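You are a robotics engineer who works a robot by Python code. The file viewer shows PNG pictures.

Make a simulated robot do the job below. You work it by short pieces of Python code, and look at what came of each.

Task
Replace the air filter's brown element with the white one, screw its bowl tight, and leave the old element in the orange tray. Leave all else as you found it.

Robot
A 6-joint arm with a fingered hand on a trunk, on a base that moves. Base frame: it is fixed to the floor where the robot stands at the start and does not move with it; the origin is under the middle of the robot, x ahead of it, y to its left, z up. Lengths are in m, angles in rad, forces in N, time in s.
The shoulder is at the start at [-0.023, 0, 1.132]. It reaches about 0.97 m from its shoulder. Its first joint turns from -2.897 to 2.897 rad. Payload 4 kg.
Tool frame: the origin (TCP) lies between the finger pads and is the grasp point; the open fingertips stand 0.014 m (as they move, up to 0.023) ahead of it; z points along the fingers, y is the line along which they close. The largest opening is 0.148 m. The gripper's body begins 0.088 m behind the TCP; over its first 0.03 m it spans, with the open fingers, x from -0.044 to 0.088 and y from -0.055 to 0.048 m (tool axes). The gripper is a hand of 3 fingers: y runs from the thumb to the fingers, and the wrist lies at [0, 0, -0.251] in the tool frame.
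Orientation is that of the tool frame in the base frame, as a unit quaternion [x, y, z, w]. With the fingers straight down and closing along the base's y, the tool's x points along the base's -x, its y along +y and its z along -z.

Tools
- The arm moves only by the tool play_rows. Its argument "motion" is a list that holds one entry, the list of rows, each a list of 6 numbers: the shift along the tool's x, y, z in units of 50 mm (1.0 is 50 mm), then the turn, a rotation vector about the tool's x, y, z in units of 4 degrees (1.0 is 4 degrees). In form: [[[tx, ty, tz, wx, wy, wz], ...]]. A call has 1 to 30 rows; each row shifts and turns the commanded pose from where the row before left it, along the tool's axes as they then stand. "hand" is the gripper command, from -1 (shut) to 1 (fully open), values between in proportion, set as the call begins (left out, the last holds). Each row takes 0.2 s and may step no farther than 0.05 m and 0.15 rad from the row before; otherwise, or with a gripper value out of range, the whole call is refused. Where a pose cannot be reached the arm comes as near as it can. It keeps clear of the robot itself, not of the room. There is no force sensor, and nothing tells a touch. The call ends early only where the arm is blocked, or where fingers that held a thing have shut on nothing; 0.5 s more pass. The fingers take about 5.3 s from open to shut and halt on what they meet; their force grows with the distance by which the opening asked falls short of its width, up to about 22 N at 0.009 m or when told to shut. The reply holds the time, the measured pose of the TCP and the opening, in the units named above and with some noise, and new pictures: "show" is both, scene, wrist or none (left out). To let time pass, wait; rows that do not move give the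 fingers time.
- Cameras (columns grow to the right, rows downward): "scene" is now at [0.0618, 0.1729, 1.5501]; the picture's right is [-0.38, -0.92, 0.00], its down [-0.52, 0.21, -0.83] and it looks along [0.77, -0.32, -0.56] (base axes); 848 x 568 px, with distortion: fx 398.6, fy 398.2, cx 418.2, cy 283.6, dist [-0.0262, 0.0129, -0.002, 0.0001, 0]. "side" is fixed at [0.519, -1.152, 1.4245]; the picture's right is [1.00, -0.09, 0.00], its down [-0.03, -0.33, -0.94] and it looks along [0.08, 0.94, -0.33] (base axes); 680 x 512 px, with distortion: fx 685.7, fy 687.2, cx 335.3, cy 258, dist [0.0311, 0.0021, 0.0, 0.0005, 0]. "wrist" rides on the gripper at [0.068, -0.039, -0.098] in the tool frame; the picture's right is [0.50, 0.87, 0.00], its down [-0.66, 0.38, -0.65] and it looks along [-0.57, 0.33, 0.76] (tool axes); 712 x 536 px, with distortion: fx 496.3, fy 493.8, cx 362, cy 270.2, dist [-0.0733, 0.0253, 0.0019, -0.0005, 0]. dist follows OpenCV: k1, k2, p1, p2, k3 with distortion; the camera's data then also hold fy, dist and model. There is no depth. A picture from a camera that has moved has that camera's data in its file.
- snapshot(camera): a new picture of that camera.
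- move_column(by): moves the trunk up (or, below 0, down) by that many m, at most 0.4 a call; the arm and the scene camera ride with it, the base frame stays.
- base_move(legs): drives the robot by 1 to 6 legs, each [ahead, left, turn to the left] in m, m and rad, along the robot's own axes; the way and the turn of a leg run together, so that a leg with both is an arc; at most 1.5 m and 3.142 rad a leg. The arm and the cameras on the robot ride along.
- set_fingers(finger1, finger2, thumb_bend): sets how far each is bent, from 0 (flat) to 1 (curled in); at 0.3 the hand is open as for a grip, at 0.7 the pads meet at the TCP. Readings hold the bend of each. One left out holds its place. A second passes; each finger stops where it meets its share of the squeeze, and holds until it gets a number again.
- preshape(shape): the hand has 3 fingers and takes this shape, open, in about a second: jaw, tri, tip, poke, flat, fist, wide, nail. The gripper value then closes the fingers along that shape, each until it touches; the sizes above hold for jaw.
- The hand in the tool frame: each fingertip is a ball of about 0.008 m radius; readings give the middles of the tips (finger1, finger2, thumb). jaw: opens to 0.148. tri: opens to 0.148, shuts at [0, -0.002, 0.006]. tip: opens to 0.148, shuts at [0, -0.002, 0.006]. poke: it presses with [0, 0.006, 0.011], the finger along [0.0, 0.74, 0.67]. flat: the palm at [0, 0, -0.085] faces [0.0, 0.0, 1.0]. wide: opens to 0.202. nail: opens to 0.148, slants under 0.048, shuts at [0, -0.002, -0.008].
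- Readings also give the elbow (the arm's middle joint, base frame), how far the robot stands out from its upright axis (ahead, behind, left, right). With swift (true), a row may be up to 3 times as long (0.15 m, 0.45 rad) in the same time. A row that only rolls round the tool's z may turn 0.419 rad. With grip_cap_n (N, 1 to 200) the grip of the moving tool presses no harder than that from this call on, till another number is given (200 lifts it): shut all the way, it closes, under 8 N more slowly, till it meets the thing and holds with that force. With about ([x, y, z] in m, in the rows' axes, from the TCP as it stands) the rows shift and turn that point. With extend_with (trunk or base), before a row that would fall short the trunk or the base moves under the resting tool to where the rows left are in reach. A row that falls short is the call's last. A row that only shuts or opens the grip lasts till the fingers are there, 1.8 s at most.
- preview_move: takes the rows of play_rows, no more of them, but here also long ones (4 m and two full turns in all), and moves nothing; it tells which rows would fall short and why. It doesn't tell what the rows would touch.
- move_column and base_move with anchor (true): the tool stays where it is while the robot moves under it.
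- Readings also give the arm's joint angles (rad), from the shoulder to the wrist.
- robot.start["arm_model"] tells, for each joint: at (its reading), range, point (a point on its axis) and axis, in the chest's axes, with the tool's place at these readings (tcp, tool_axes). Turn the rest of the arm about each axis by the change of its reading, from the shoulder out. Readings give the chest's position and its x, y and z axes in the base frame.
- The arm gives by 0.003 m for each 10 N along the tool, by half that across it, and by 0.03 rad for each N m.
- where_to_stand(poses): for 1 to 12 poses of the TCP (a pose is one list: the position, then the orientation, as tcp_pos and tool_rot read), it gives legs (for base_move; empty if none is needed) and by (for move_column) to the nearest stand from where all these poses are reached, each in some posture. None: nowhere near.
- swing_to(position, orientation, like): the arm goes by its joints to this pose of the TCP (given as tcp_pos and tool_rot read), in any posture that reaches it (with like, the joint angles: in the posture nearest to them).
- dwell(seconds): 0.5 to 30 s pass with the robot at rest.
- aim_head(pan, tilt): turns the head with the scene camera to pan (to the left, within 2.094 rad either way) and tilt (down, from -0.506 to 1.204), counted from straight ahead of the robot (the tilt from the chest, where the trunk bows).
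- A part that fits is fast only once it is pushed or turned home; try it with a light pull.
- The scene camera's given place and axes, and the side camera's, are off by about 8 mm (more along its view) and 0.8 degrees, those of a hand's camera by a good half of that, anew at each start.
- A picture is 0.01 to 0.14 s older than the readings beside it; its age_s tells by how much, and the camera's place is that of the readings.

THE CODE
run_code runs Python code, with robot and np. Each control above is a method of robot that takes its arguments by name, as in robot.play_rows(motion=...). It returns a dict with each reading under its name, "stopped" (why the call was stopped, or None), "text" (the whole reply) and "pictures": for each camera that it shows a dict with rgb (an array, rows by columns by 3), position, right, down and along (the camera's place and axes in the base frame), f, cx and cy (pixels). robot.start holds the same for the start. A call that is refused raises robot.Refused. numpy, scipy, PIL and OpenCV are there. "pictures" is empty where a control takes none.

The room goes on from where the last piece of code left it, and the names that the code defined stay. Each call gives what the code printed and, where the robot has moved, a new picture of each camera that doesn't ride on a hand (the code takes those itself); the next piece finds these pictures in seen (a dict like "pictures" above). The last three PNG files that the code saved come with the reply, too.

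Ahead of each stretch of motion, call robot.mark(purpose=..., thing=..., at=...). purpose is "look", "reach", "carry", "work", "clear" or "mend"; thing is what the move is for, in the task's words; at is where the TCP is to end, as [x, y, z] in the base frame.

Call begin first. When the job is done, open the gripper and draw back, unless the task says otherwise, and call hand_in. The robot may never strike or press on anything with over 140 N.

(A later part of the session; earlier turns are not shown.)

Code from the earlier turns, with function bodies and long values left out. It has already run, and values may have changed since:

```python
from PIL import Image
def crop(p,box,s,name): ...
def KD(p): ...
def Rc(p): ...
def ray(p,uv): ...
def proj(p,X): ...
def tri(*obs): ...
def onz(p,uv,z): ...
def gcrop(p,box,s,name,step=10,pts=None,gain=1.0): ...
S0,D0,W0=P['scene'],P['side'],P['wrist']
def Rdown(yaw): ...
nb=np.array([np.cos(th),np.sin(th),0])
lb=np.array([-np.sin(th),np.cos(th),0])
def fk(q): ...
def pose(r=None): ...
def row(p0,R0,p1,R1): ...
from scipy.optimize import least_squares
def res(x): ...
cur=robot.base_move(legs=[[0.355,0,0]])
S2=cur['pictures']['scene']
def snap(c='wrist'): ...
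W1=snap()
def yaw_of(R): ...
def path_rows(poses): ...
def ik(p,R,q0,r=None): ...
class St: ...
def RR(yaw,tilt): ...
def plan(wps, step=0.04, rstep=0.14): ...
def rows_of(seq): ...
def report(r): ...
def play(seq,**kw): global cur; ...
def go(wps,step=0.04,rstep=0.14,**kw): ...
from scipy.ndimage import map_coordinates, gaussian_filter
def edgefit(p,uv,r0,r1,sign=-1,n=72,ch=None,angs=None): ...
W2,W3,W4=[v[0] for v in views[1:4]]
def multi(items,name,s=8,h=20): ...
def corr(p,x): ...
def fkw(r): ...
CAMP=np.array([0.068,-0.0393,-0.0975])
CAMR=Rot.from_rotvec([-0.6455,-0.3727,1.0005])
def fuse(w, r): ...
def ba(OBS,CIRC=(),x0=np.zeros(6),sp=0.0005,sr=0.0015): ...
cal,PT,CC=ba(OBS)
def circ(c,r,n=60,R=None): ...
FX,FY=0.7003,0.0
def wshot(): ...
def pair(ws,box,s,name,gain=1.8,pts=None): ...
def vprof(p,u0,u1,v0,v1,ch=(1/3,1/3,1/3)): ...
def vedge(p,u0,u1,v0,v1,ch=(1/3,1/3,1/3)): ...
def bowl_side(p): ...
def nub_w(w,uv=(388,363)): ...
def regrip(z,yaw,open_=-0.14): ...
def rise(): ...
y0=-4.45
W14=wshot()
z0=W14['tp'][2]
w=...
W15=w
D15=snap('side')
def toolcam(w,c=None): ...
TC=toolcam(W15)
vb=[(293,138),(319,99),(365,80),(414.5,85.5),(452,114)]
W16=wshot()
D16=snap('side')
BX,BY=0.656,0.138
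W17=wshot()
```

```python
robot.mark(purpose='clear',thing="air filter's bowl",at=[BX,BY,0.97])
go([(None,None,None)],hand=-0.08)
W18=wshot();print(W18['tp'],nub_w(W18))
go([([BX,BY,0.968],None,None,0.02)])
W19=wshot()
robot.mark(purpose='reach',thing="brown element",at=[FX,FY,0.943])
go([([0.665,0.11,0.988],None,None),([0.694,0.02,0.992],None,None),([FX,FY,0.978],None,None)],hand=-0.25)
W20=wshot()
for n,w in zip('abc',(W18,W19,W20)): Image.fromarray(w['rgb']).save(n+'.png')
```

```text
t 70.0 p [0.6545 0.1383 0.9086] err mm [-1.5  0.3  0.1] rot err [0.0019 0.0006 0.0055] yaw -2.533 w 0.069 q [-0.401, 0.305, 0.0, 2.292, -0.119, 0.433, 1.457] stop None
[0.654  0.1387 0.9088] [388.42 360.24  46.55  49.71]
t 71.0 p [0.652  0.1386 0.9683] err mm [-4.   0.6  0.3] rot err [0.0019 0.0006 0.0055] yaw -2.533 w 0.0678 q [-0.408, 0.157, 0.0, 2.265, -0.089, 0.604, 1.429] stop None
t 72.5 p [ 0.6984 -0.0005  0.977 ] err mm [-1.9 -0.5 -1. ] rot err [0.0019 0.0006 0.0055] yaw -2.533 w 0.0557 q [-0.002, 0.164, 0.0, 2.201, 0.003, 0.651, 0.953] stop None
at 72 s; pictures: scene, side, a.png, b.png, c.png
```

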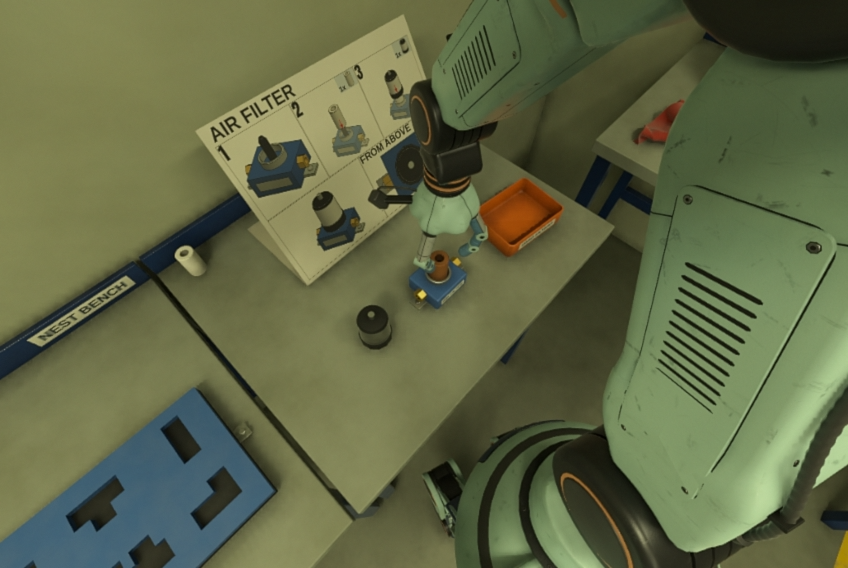

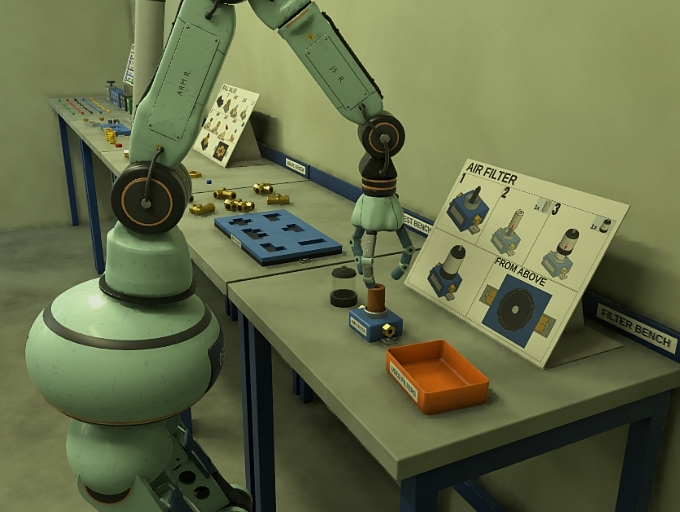

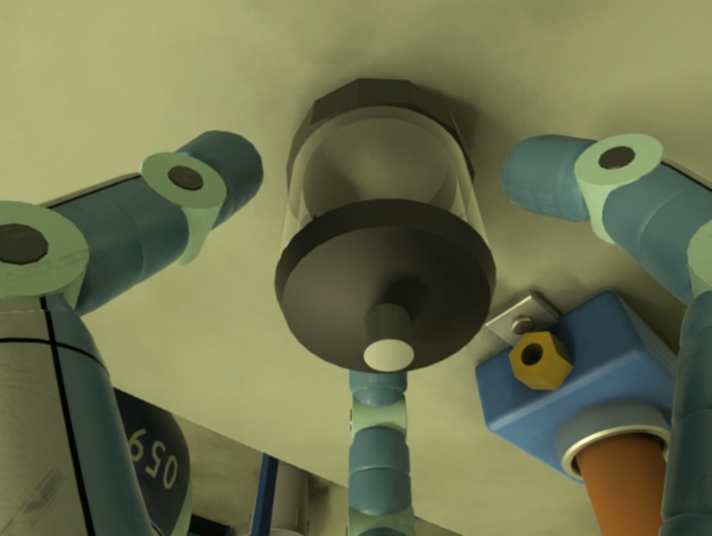

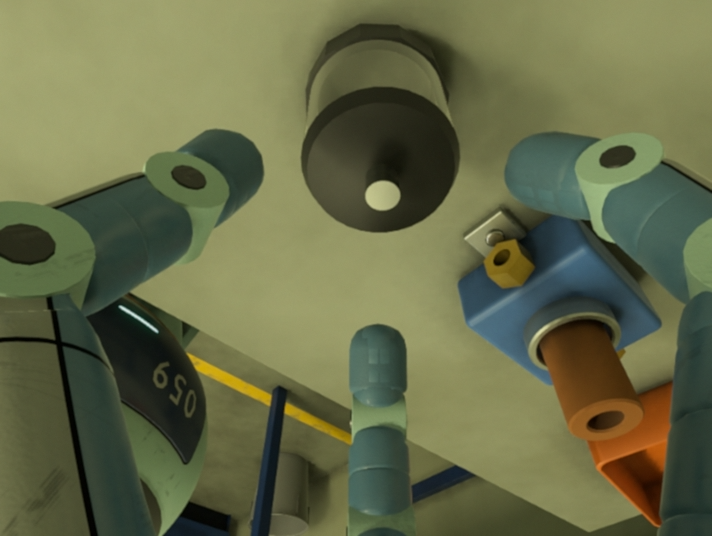

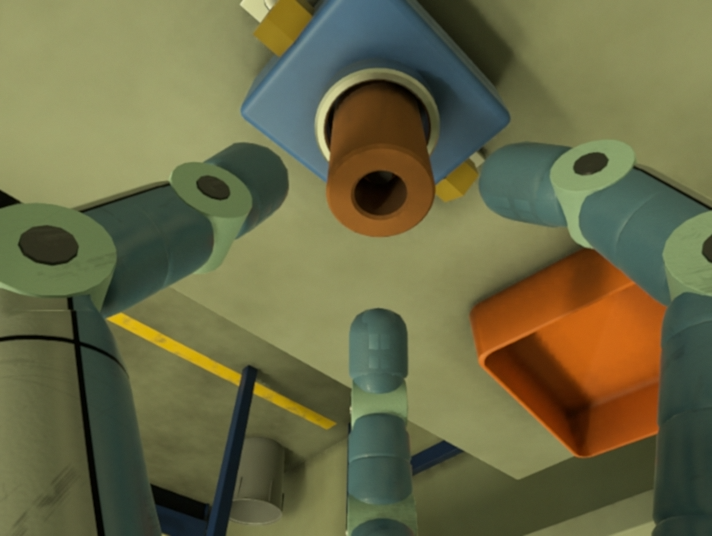

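```python
def circfit(ws,c0,r0,sign=-1,ch=(1,0,-1),span=5,fixz=False,angs=None,R=None,fixr=False,it=2,minq=0):
    # fit a horizontal circle to edges in (calibrated) views ws
    x=np.r_[c0,r0].astype(float)
    for _ in range(it):
        E=[]
        for wi,w in enumerate(ws):
            g=gaussian_filter(w['rgb'].astype(float)@np.array(ch,float),0.7)
            A=np.linspace(0,2*np.pi,72,endpoint=False) if angs is None else angs[wi]
            for a in A:
                dv=np.array([np.cos(a),np.sin(a),0]); dv=dv if R is None else R.apply(dv)
                u0=proj(w,x[:3]+x[3]*dv)[0]; u1=proj(w,x[:3]+1.05*x[3]*dv)[0]; n=(u1-u0)/np.linalg.norm(u1-u0)
                ts=np.arange(-span,span,0.1); v=map_coordinates(g,[u0[1]+ts*n[1],u0[0]+ts*n[0]],order=3,mode='nearest',prefilter=False)
                d=np.gradient(v)*10; d=np.abs(d) if sign==0 else sign*d; k=np.argmax(d)
                if 2<k<len(ts)-3 and d[k]>minq: E.append((w,u0+ts[k]*n))
        rays=[ray(w,uv) for w,uv in E]
        nz=np.array([0,0,1.]) if R is None else R.apply([0,0,1])
        def f(y):
            out=[]
            for o,d in rays:
                X=o+d*((y[:3]-o)@nz)/(d@nz); out.append((np.linalg.norm(X-y[:3])-y[3])*1000)
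            return out+[(y[2]-c0[2])*1e6*fixz,(y[3]-r0)*1e6*fixr]
        s=least_squares(f,x,loss='soft_l1',f_scale=0.15,x_scale=0.001);x=s.x
    return x,np.median(np.abs(s.fun)),len(E)
c19,c20=corr(W19,cal),corr(W20,cal)
X,e=tri((c19,(606,421)),(c20,(380,193.5)));print(X,e)
xi,m,n=circfit([c19,c20],X,0.0075,sign=1,ch=(1,0,0));print(xi,m,n)
xo,m,n=circfit([c20],xi[:3],0.015,sign=-1,fixz=True);print(xo,m,n)
print('bowl nub',tri((corr(W18,cal),nub_w(W18,(388,355))[:2]),(c19,edgefit(W19,(382,195),10,24)[0][0])))
gcrop(W20,(290,40,480,250),5,'a.png',gain=1.5,pts=list(proj(c20,circ(xi[:3],xi[3])))+list(proj(c20,circ(xo[:3],xo[3])))+list(proj(c20,circ([FX,FY,0.905],0.0215))))
c1,c2=corr(W1,cal),corr(W2,cal)
T=[tri((c1,a),(c2,b))[0] for a,b in (((326,88),(291,200)),((294,221),(444,240)),((87,178),(383,368)),((72,25),(250,343)))];print(T,np.mean(T,0))
print('white',tri((c1,(637,471.5)),(S2,(183.8,252.4))),onz(c1,(637,471.5),0.916))
```

```text
[0.6995 0.003  0.9531] [array([ 0.4, -0.3]), array([-0.5,  0.5])]
[0.6994 0.0028 0.9526 0.0075] 0.17777976937793621 144
[0.6993 0.0024 0.9526 0.015 ] 0.17594431673188976 69
bowl nub (array([0.654 , 0.1381, 0.941 ]), [array([ 1.3, -0. ]), array([-0.9,  0. ])])
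[array([ 0.6939, -0.1464,  0.9048]), array([ 0.7967, -0.1202,  0.8989]), array([ 0.8491, -0.2669,  0.8863]), array([ 0.7339, -0.2903,  0.8989])] [ 0.7684 -0.2059  0.8972]
white (array([0.9206, 0.3998, 0.9146]), [array([-0.5,  1.1]), array([0.3, 0.8])]) [0.9167 0.3951 0.916 ]
at 72 s; pictures: a.png
```

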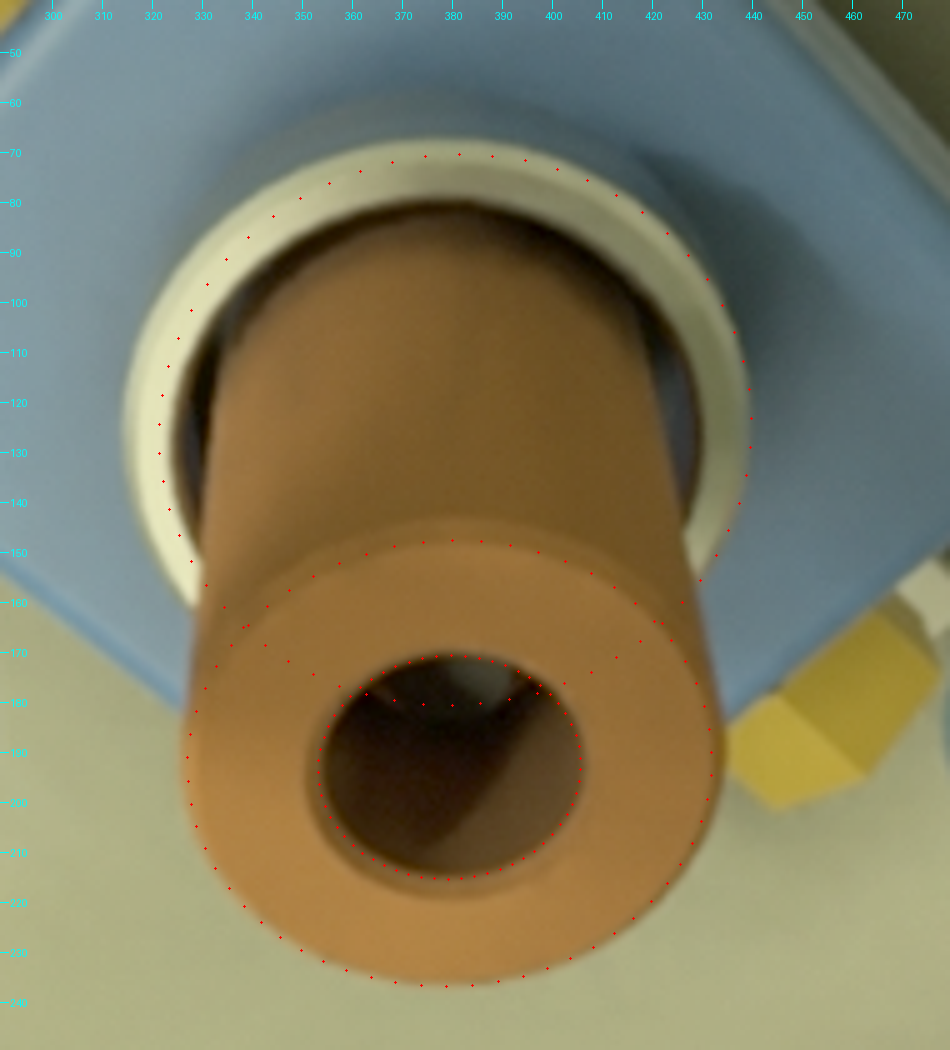

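```python
go([([FX,FY+0.0006,0.942],None,None,0.013)],hand=-0.42)
go([(None,None,None)],hand=-1,grip_cap_n=15)
W21=wshot();print(cur['fingertips'])
robot.mark(purpose='carry',thing="brown element, to the orange tray",at=[0.764,-0.205,0.91])
go([([FX,FY+0.0006,0.954],None,None,0.004)])
W22=wshot()
pair([W21,W22],(255,0,515,400),3,'a.png',gain=1.4)
pair([D16,snap('side')],(340,260,410,350),8,'b.png')
```

```text
t 73.5 p [0.6987 0.0002 0.9426] err mm [-1.6 -0.4  0.6] rot err [-0.0006  0.0019  0.0055] yaw -2.533 w 0.0401 q [-0.007, 0.241, 0.0, 2.225, -0.003, 0.552, 0.962] stop None
t 74.8 p [0.6989 0.0003 0.9424] err mm [-1.4 -0.3  0.4] rot err [0.0019 0.0006 0.0055] yaw -2.533 w 0.0262 q [-0.007, 0.241, 0.0, 2.225, -0.002, 0.55, 0.962] stop None
[[0.0184, 0.0111, 0.006], [-0.0182, 0.0101, 0.0046], [-0.0001, -0.0199, 0.0067]]
t 75.7 p [ 0.701  -0.0012  0.9538] err mm [ 0.7 -1.8 -0.2] rot err [0.0019 0.0006 0.0055] yaw -2.533 w 0.0266 q [-0.005, 0.216, 0.0, 2.215, -0.002, 0.585, 0.96] stop None
at 76 s; pictures: scene, side, a.png, b.png
```

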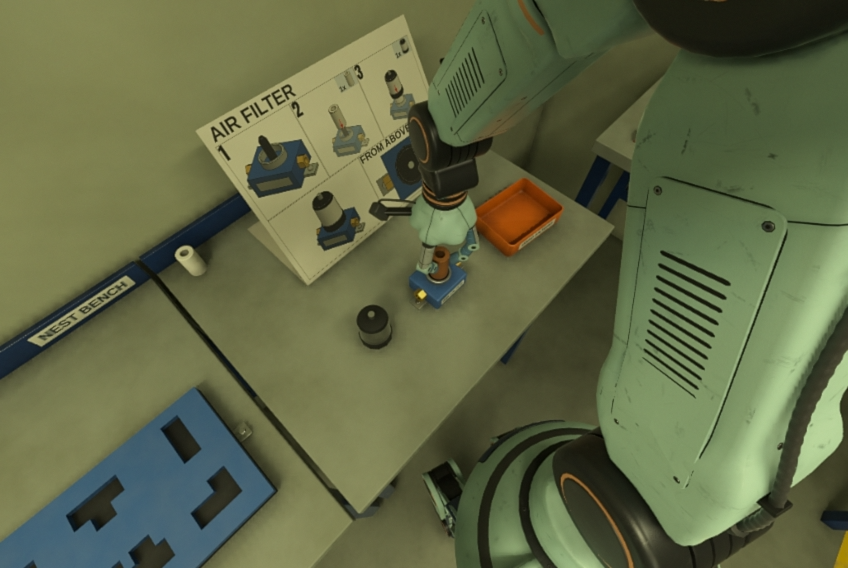

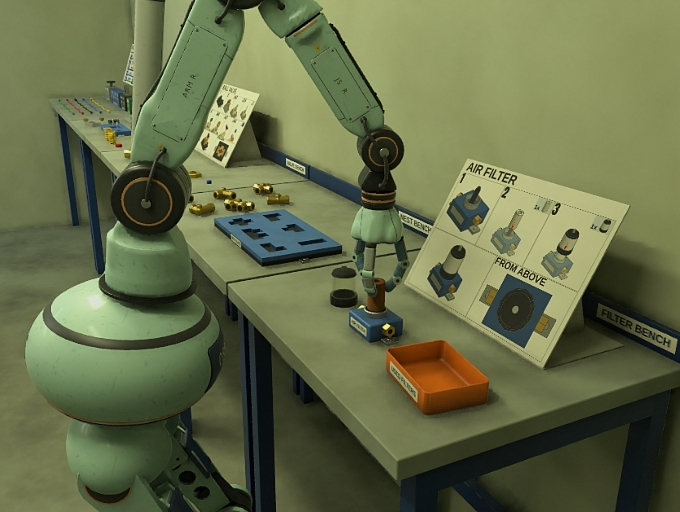

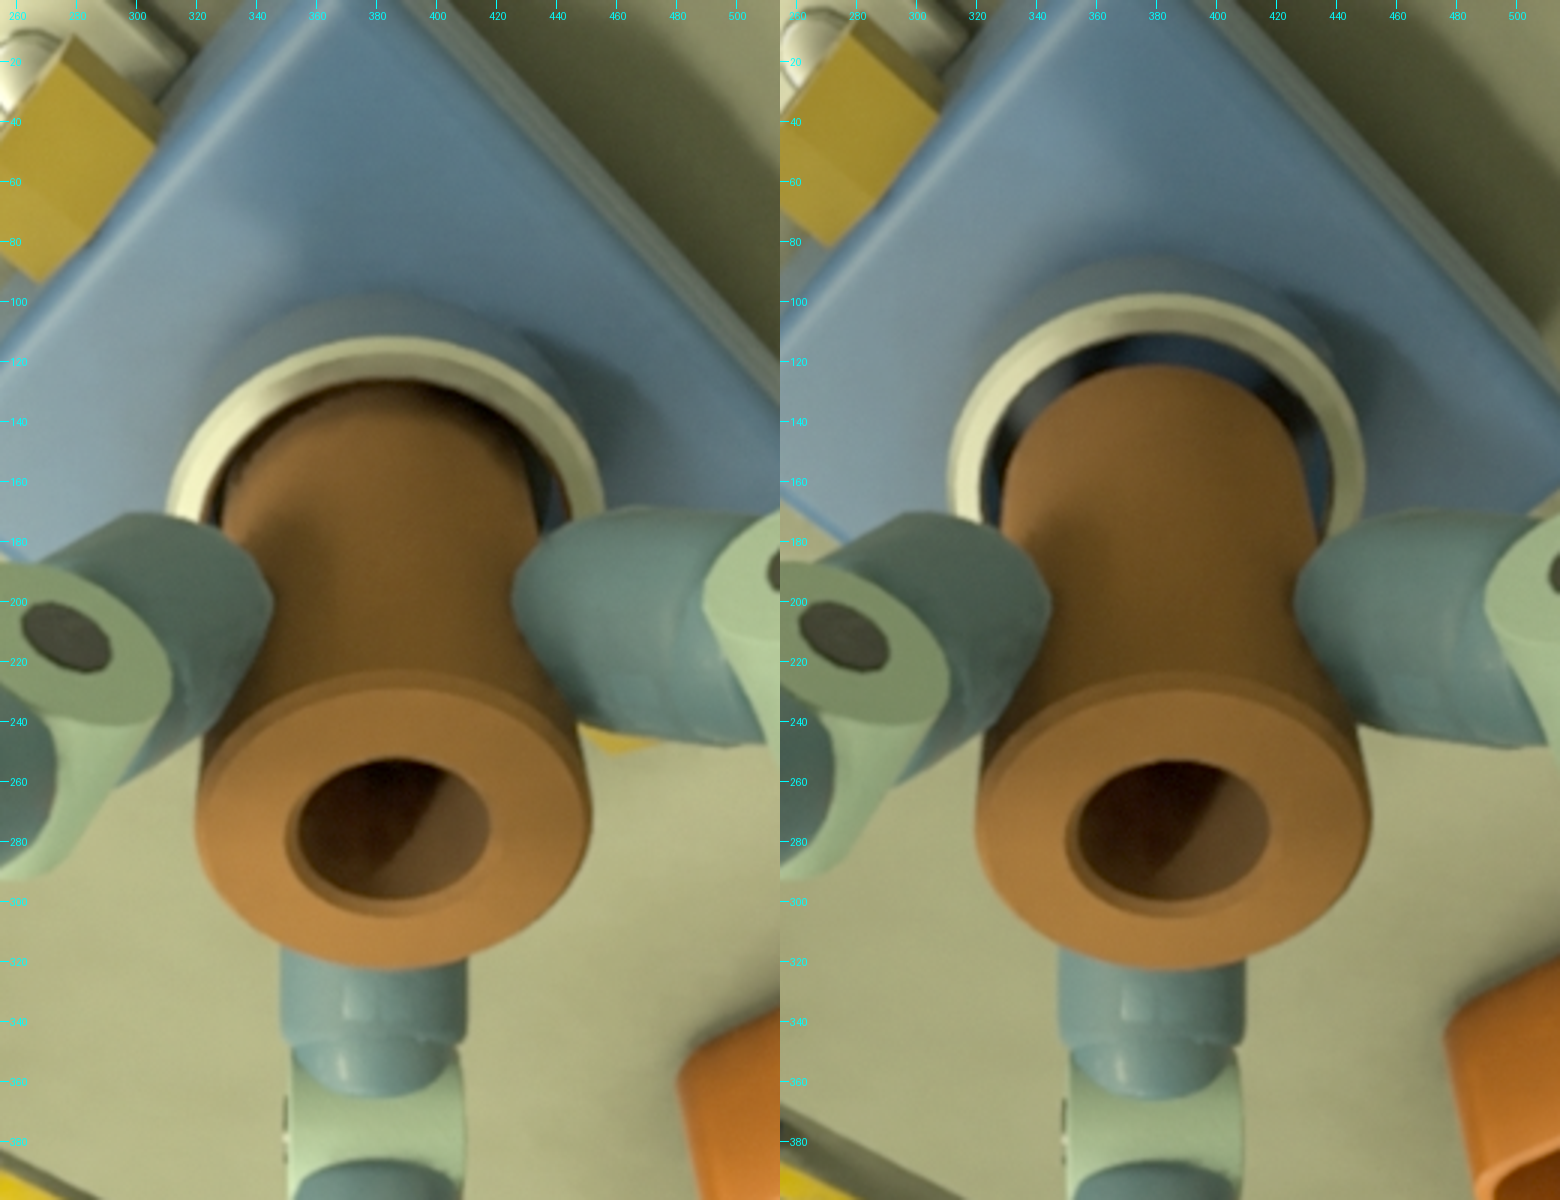

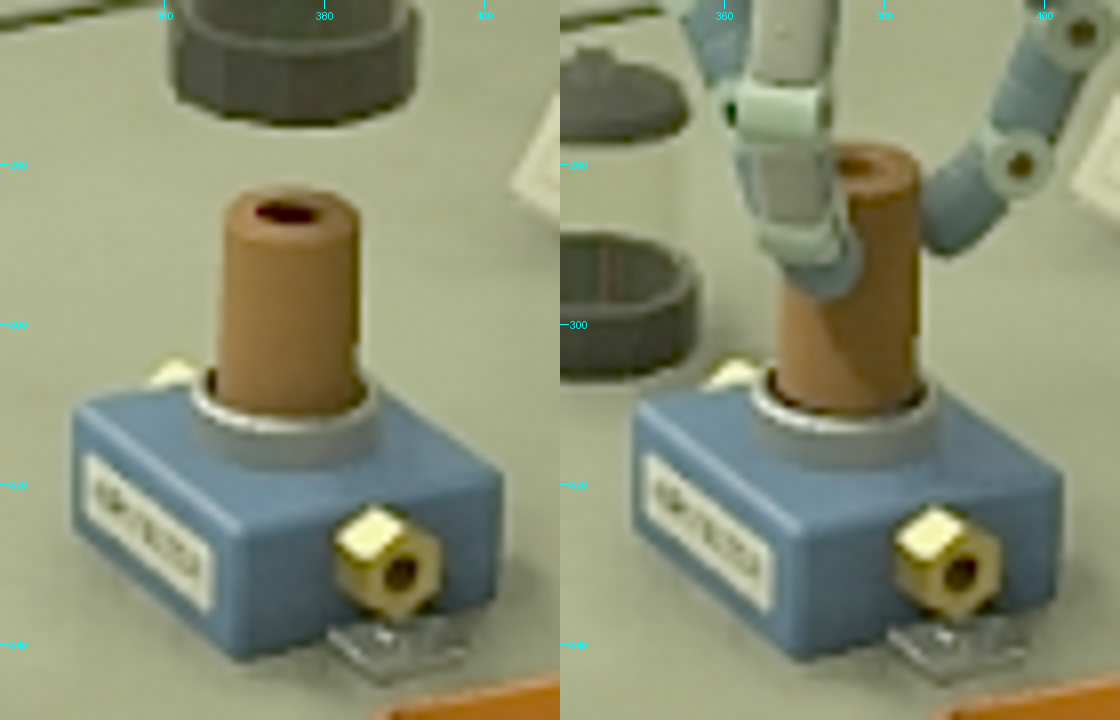

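```python
go([([FX,FY+0.0006,1.003],None,None,0.0125)])
W23=wshot();D23=snap('side')
TX,TY=0.764,-0.205
pair([W22,W23],(255,0,515,400),3,'a.png',gain=1.4)
pair([D23],(340,230,410,350),8,'b.png')
```

```text
t 77.0 p [ 0.6997 -0.0006  1.0022] err mm [-0.6 -1.2 -0.8] rot err [0.0019 0.0006 0.0055] yaw -2.533 w 0.0266 q [-0.002, 0.112, 0.0, 2.176, 0.0, 0.728, 0.955] stop None
at 77 s; pictures: scene, side, a.png, b.png
```

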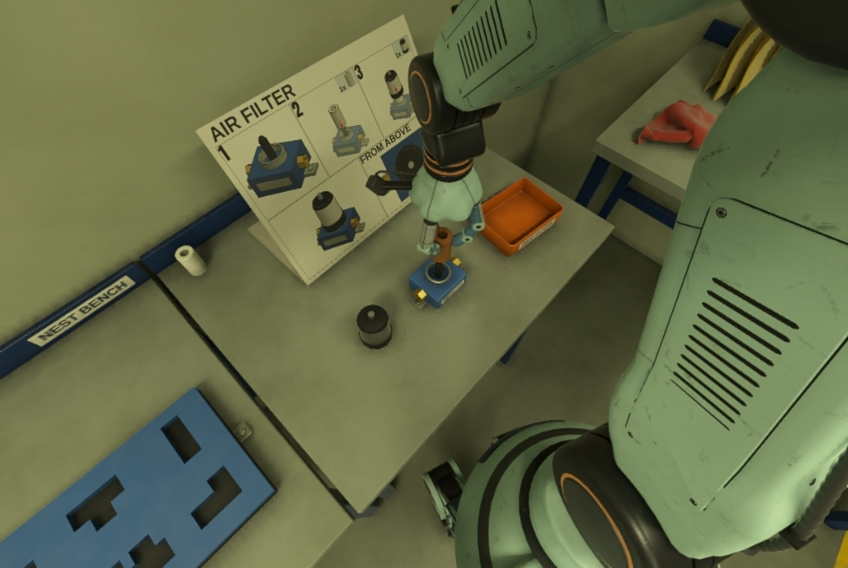

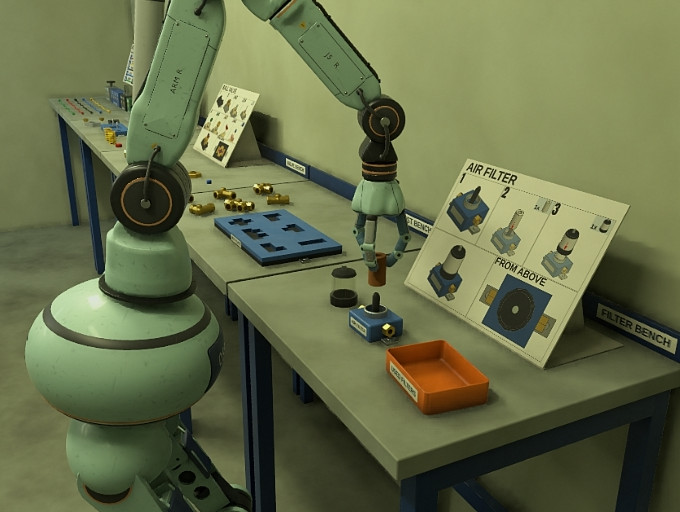

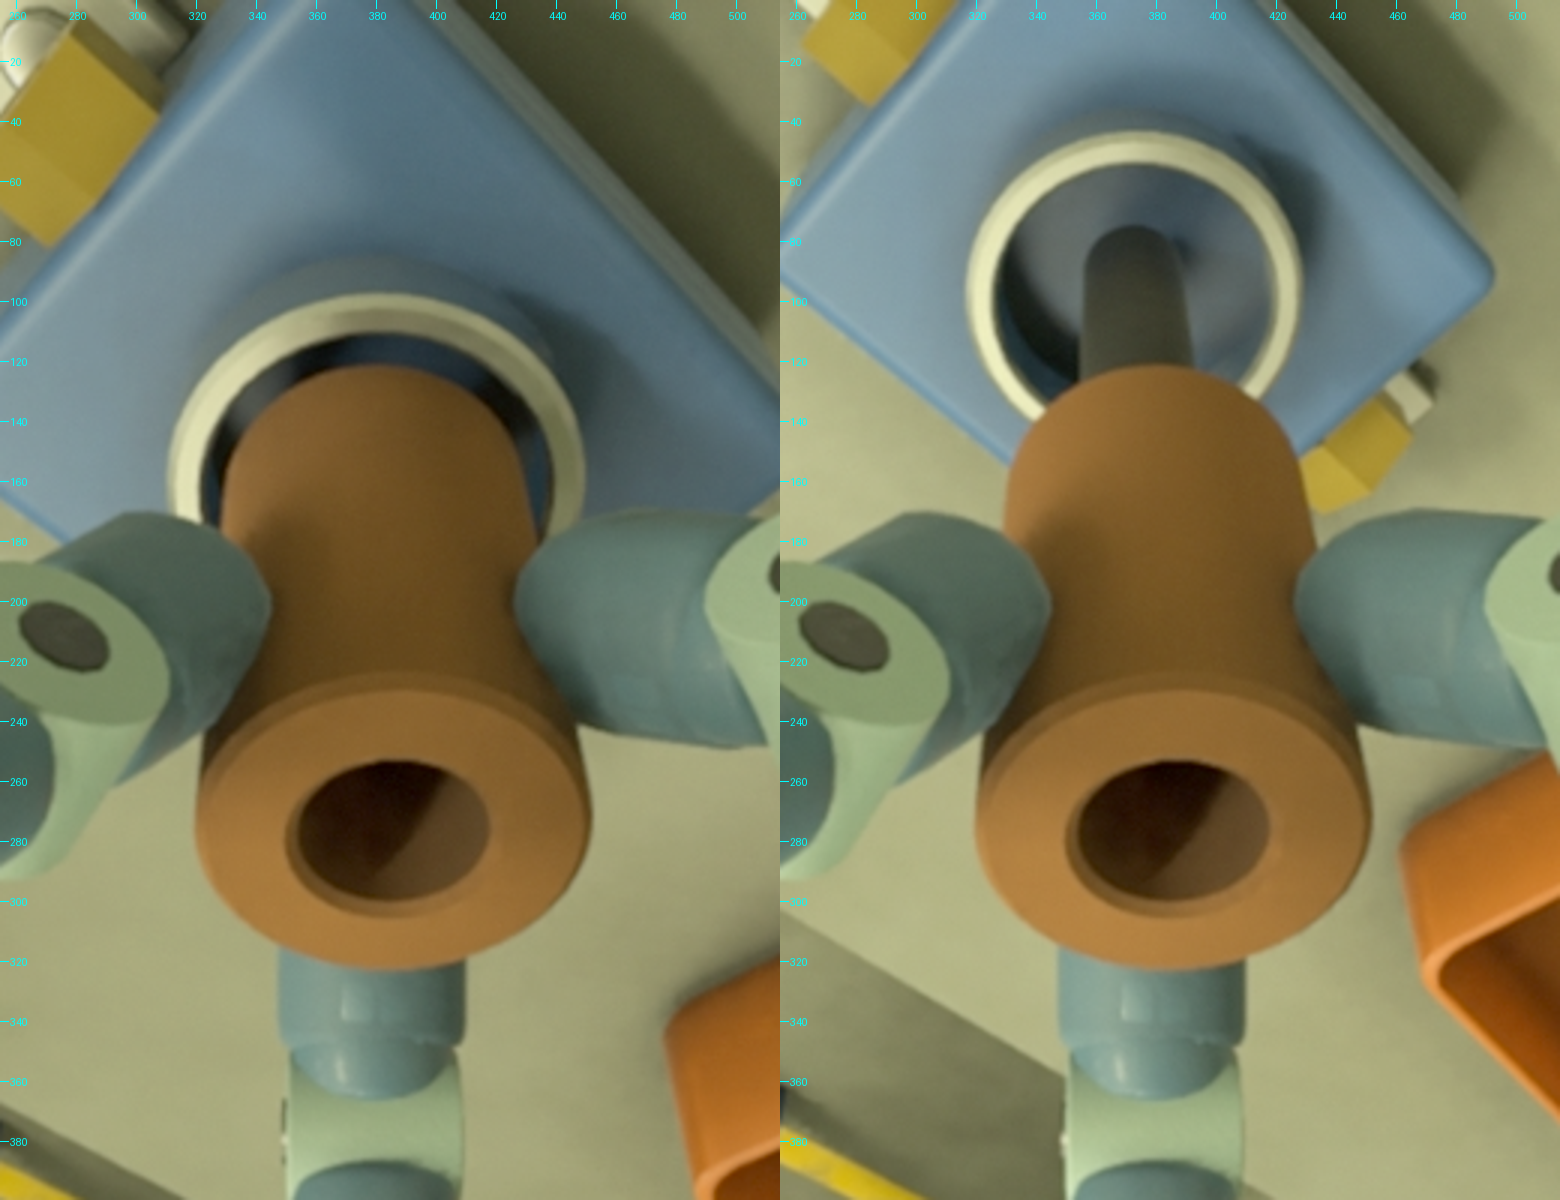

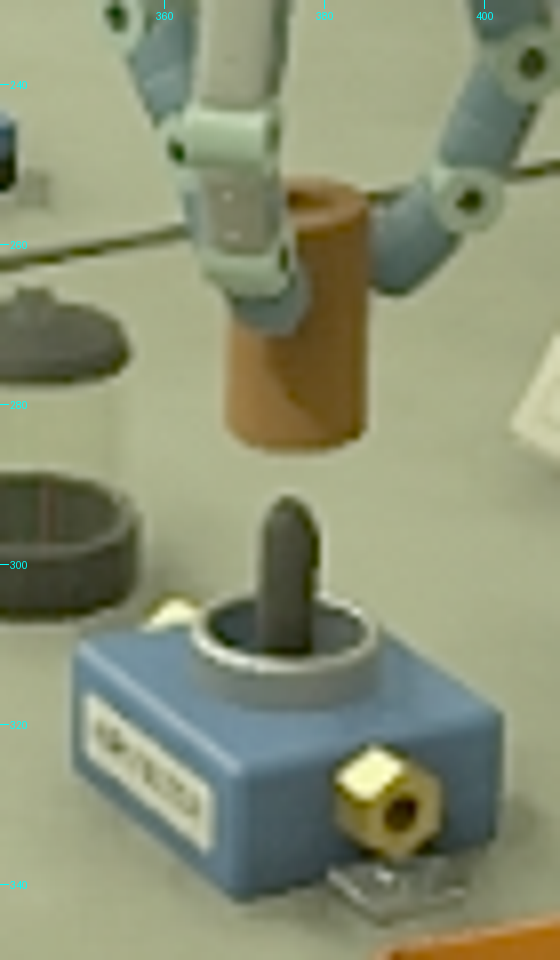

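```python
YE=-1.19
go([([0.725,-0.08,1.003],-2.0,None),([0.757,-0.18,0.985],-1.45,None),([TX,TY,0.96],YE,None),([TX,TY,0.921],None,None,0.015),([TX,TY,0.9095],None,None,0.004)])
W24=wshot();print(W24['tp'])
Image.fromarray(W24['rgb']).save('a.png')
pair([W23,W24],(255,0,515,400),3,'c.png',gain=1.4)
pair([snap('side')],(370,280,510,425),7,'b.png',gain=1.3)
```

```text
t 80.4 p [ 0.7652 -0.2058  0.9098] err mm [ 1.2 -0.8  0.3] rot err [0.0028 0.0005 0.0062] yaw -1.19 w 0.0281 q [0.431, 0.52, 0.0, 1.848, 0.089, 0.663, -0.888] stop None
[ 0.7648 -0.205   0.9098]
at 80 s; pictures: scene, side, a.png, c.png, b.png
```

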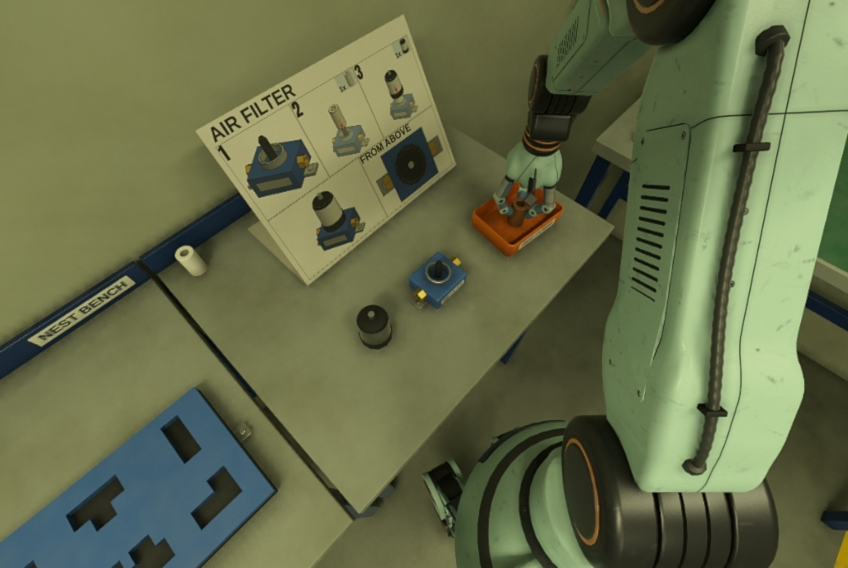

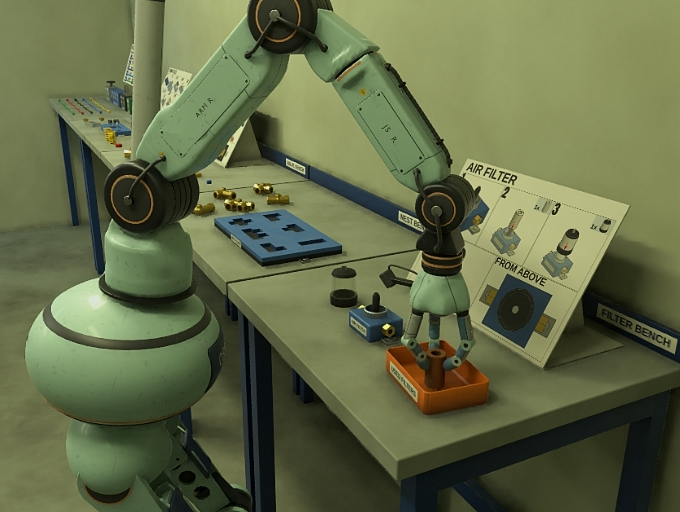

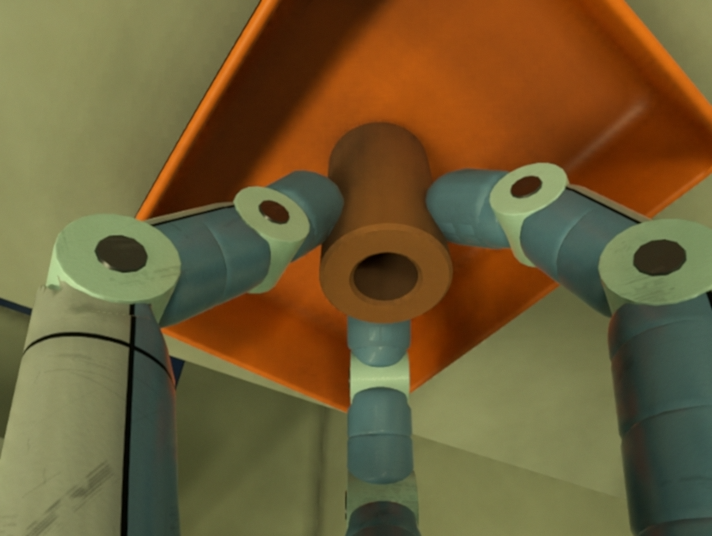

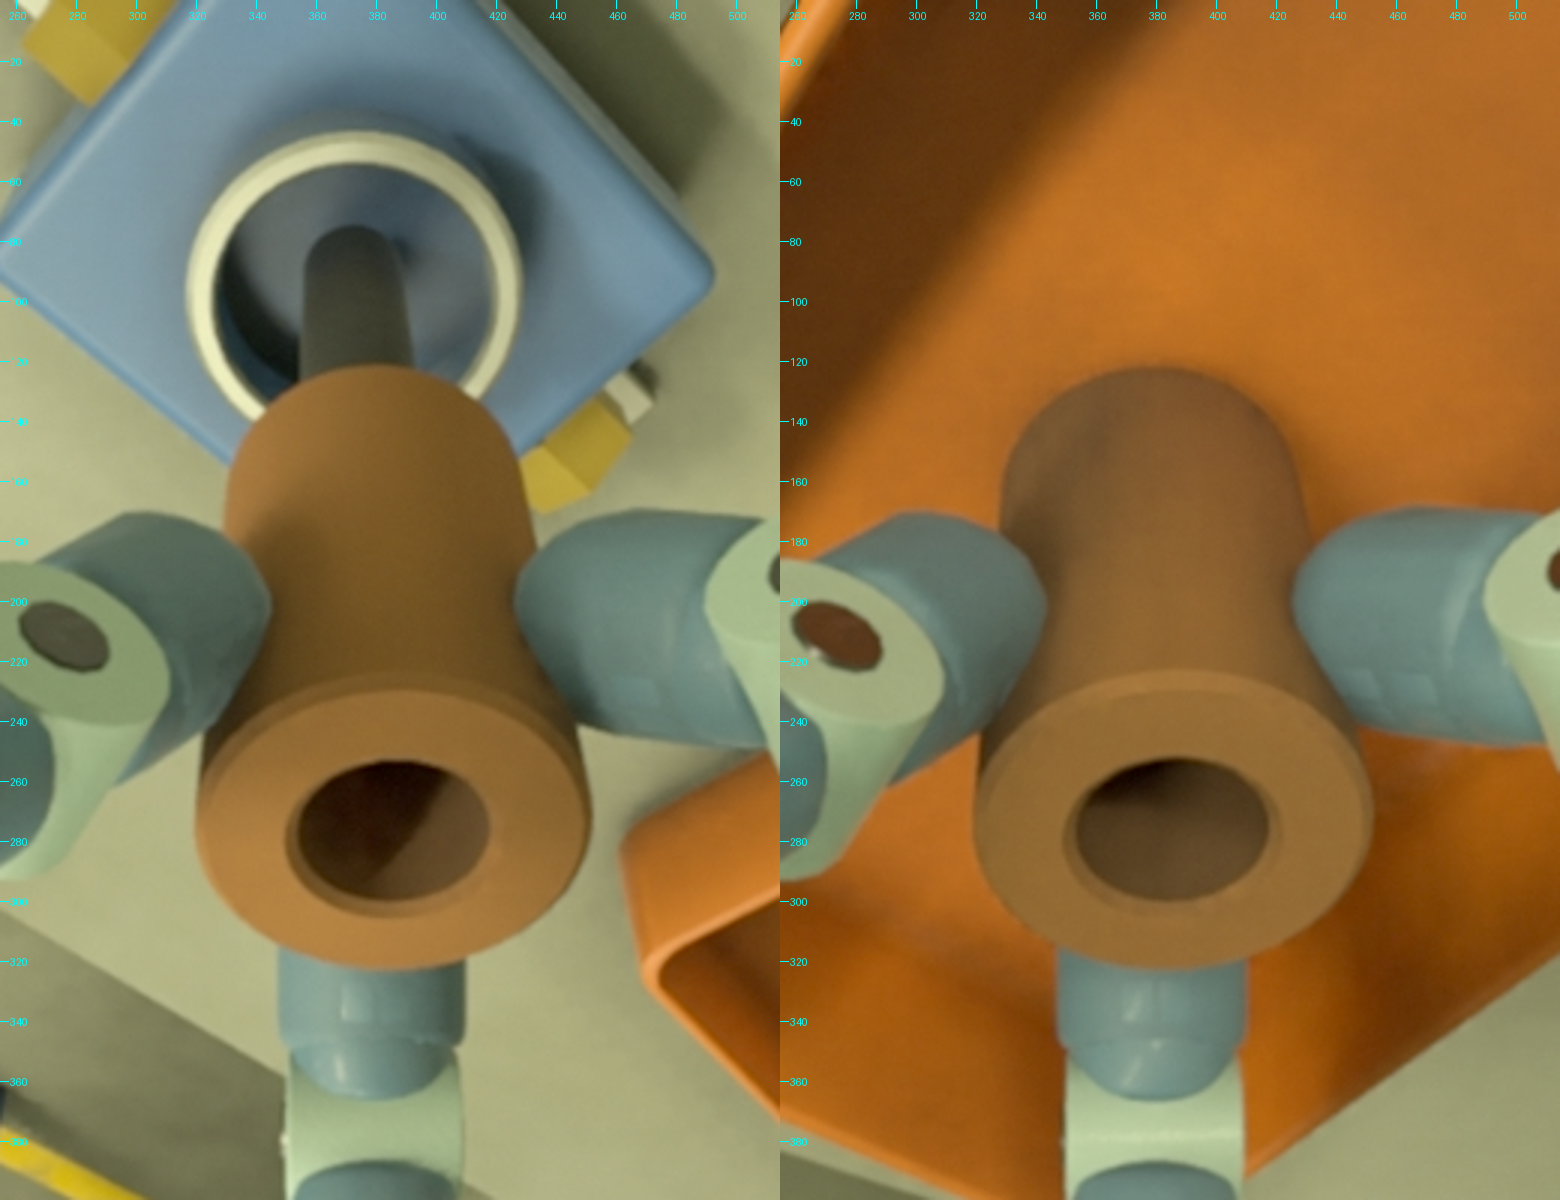

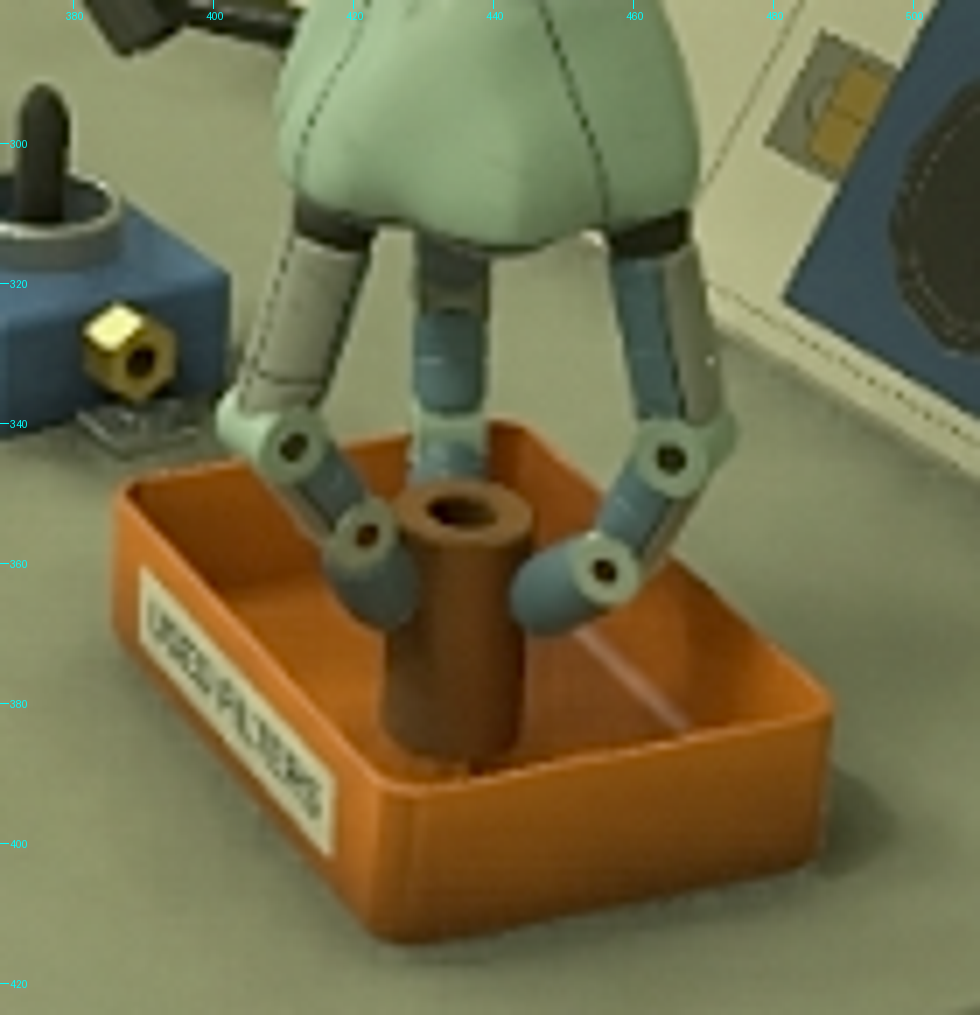

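```python
robot.mark(purpose='clear',thing="brown element in the orange tray",at=[TX,TY,0.96])
go([([TX,TY,0.9087],None,None),(None,None,None),(None,None,None)],hand=-0.33)
W25=wshot()
go([([TX,TY,0.96],None,None,0.02)])
W26=wshot()
pair([W25,W26],(255,0,515,400),3,'a.png',gain=1.4)
def B(n,l,z): return nb*n+lb*l+np.array([0,0,z])
for uv in ((165,267),(215,234),(160,272)):
    X=onz(S2,uv,0.86);print('rail foot',X@nb,X@lb)
for uv in ((138,259),(200,217)):
    X=onz(S2,uv,0.91);print('rail top back',X@nb,X@lb)
E=np.array([0.920,0.400,0.916]);print(E@nb,E@lb)
rad=np.array([0.604,0.4007,0]);rad/=np.linalg.norm(rad);tax=np.cross(rad,[0,0,1])
def TL(d): return tax*np.radians(d)
print(RR(YE,TL(10)).apply([0,0,1]))
seq=plan([(B(0.65,-0.38,1.0),None,None),(B(0.72,-0.10,1.0),None,None),(B(0.78,0.0,0.997),None,TL(3)),(B(0.87,0.028,0.985),None,TL(6)),(B(0.997,0.023,0.955),None,TL(7)),(B(1.003,0.023,0.906),None,TL(6))],step=0.045)
print(len(seq),robot.preview_move(motion=[rows_of(seq)])['text'])
q=cur['joint angles']
for p,y,t in seq[::3]+seq[-2:]:
    q,e=ik(p,RR(y,t),q);print(p,q,round(e,5))
```

```text
t 81.9 p [ 0.7649 -0.2035  0.909 ] err mm [0.9 1.5 0.3] rot err [0.0028 0.0005 0.0062] yaw -1.19 w 0.0508 q [0.431, 0.522, 0.0, 1.848, 0.089, 0.661, -0.888] stop None
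t 83.0 p [ 0.7657 -0.2056  0.9599] err mm [ 1.7 -0.6 -0.1] rot err [0.0028 0.0005 0.0062] yaw -1.19 w 0.0505 q [0.436, 0.428, 0.0, 1.829, 0.08, 0.775, -0.88] stop None
rail foot 1.055222521741623 0.06498972319357396
rail foot 1.0532792028274038 -0.0464338103391577
rail foot 1.051852830262612 0.07751923633141726
rail top back 1.0579288879469508 0.08734671473408652
rail top back 1.0613022334437179 -0.04336931738300184
1.002937252752582 0.022734710051008144
[ 0.1447  0.096  -0.9848]
22 every row is in reach
fingertips at the last pose, as now bent (base frame): [[0.922, 0.434, 0.903], [0.943, 0.381, 0.902], [0.887, 0.39, 0.897]]
[ 0.764 -0.205  0.96 ] [ 0.4373  0.4273  0.      1.832   0.0767  0.7693 -0.8739] 0.0
[ 0.7454 -0.1062  1.    ] [ 0.2495  0.247   0.      1.9832  0.0438  0.7895 -0.6629] 0.0
[0.7278 0.0162 1.    ] [-0.0444  0.1794  0.      2.0854 -0.0081  0.7507 -0.3345] 0.0
[0.7103 0.1386 1.    ] [-0.3562  0.1988  0.      2.0666 -0.0637  0.7588  0.0154] 0.0
[0.7163 0.2563 0.998 ] [-0.5936  0.3186  0.      1.901  -0.0996  0.7848  0.2735] 0.0
[0.7707 0.3347 0.989 ] [-0.6587  0.5062  0.      1.6145 -0.1111  0.8367  0.3379] 0.0
[0.8746 0.3836 0.965 ] [-0.6187  0.8144  0.      1.1003 -0.0891  1.009   0.2693] 0.0
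[0.92   0.4003 0.906 ] [-0.5946  1.0769  0.      0.741  -0.0782  1.1152  0.2335] 0.0
[0.9172 0.3991 0.9305] [-0.598   1.023   0.      0.7804 -0.0787  1.1212  0.236 ] 0.0
[0.92   0.4003 0.906 ] [-0.5946  1.0769  0.      0.741  -0.0782  1.1152  0.2335] 0.0
at 83 s; pictures: scene, side, a.png
```

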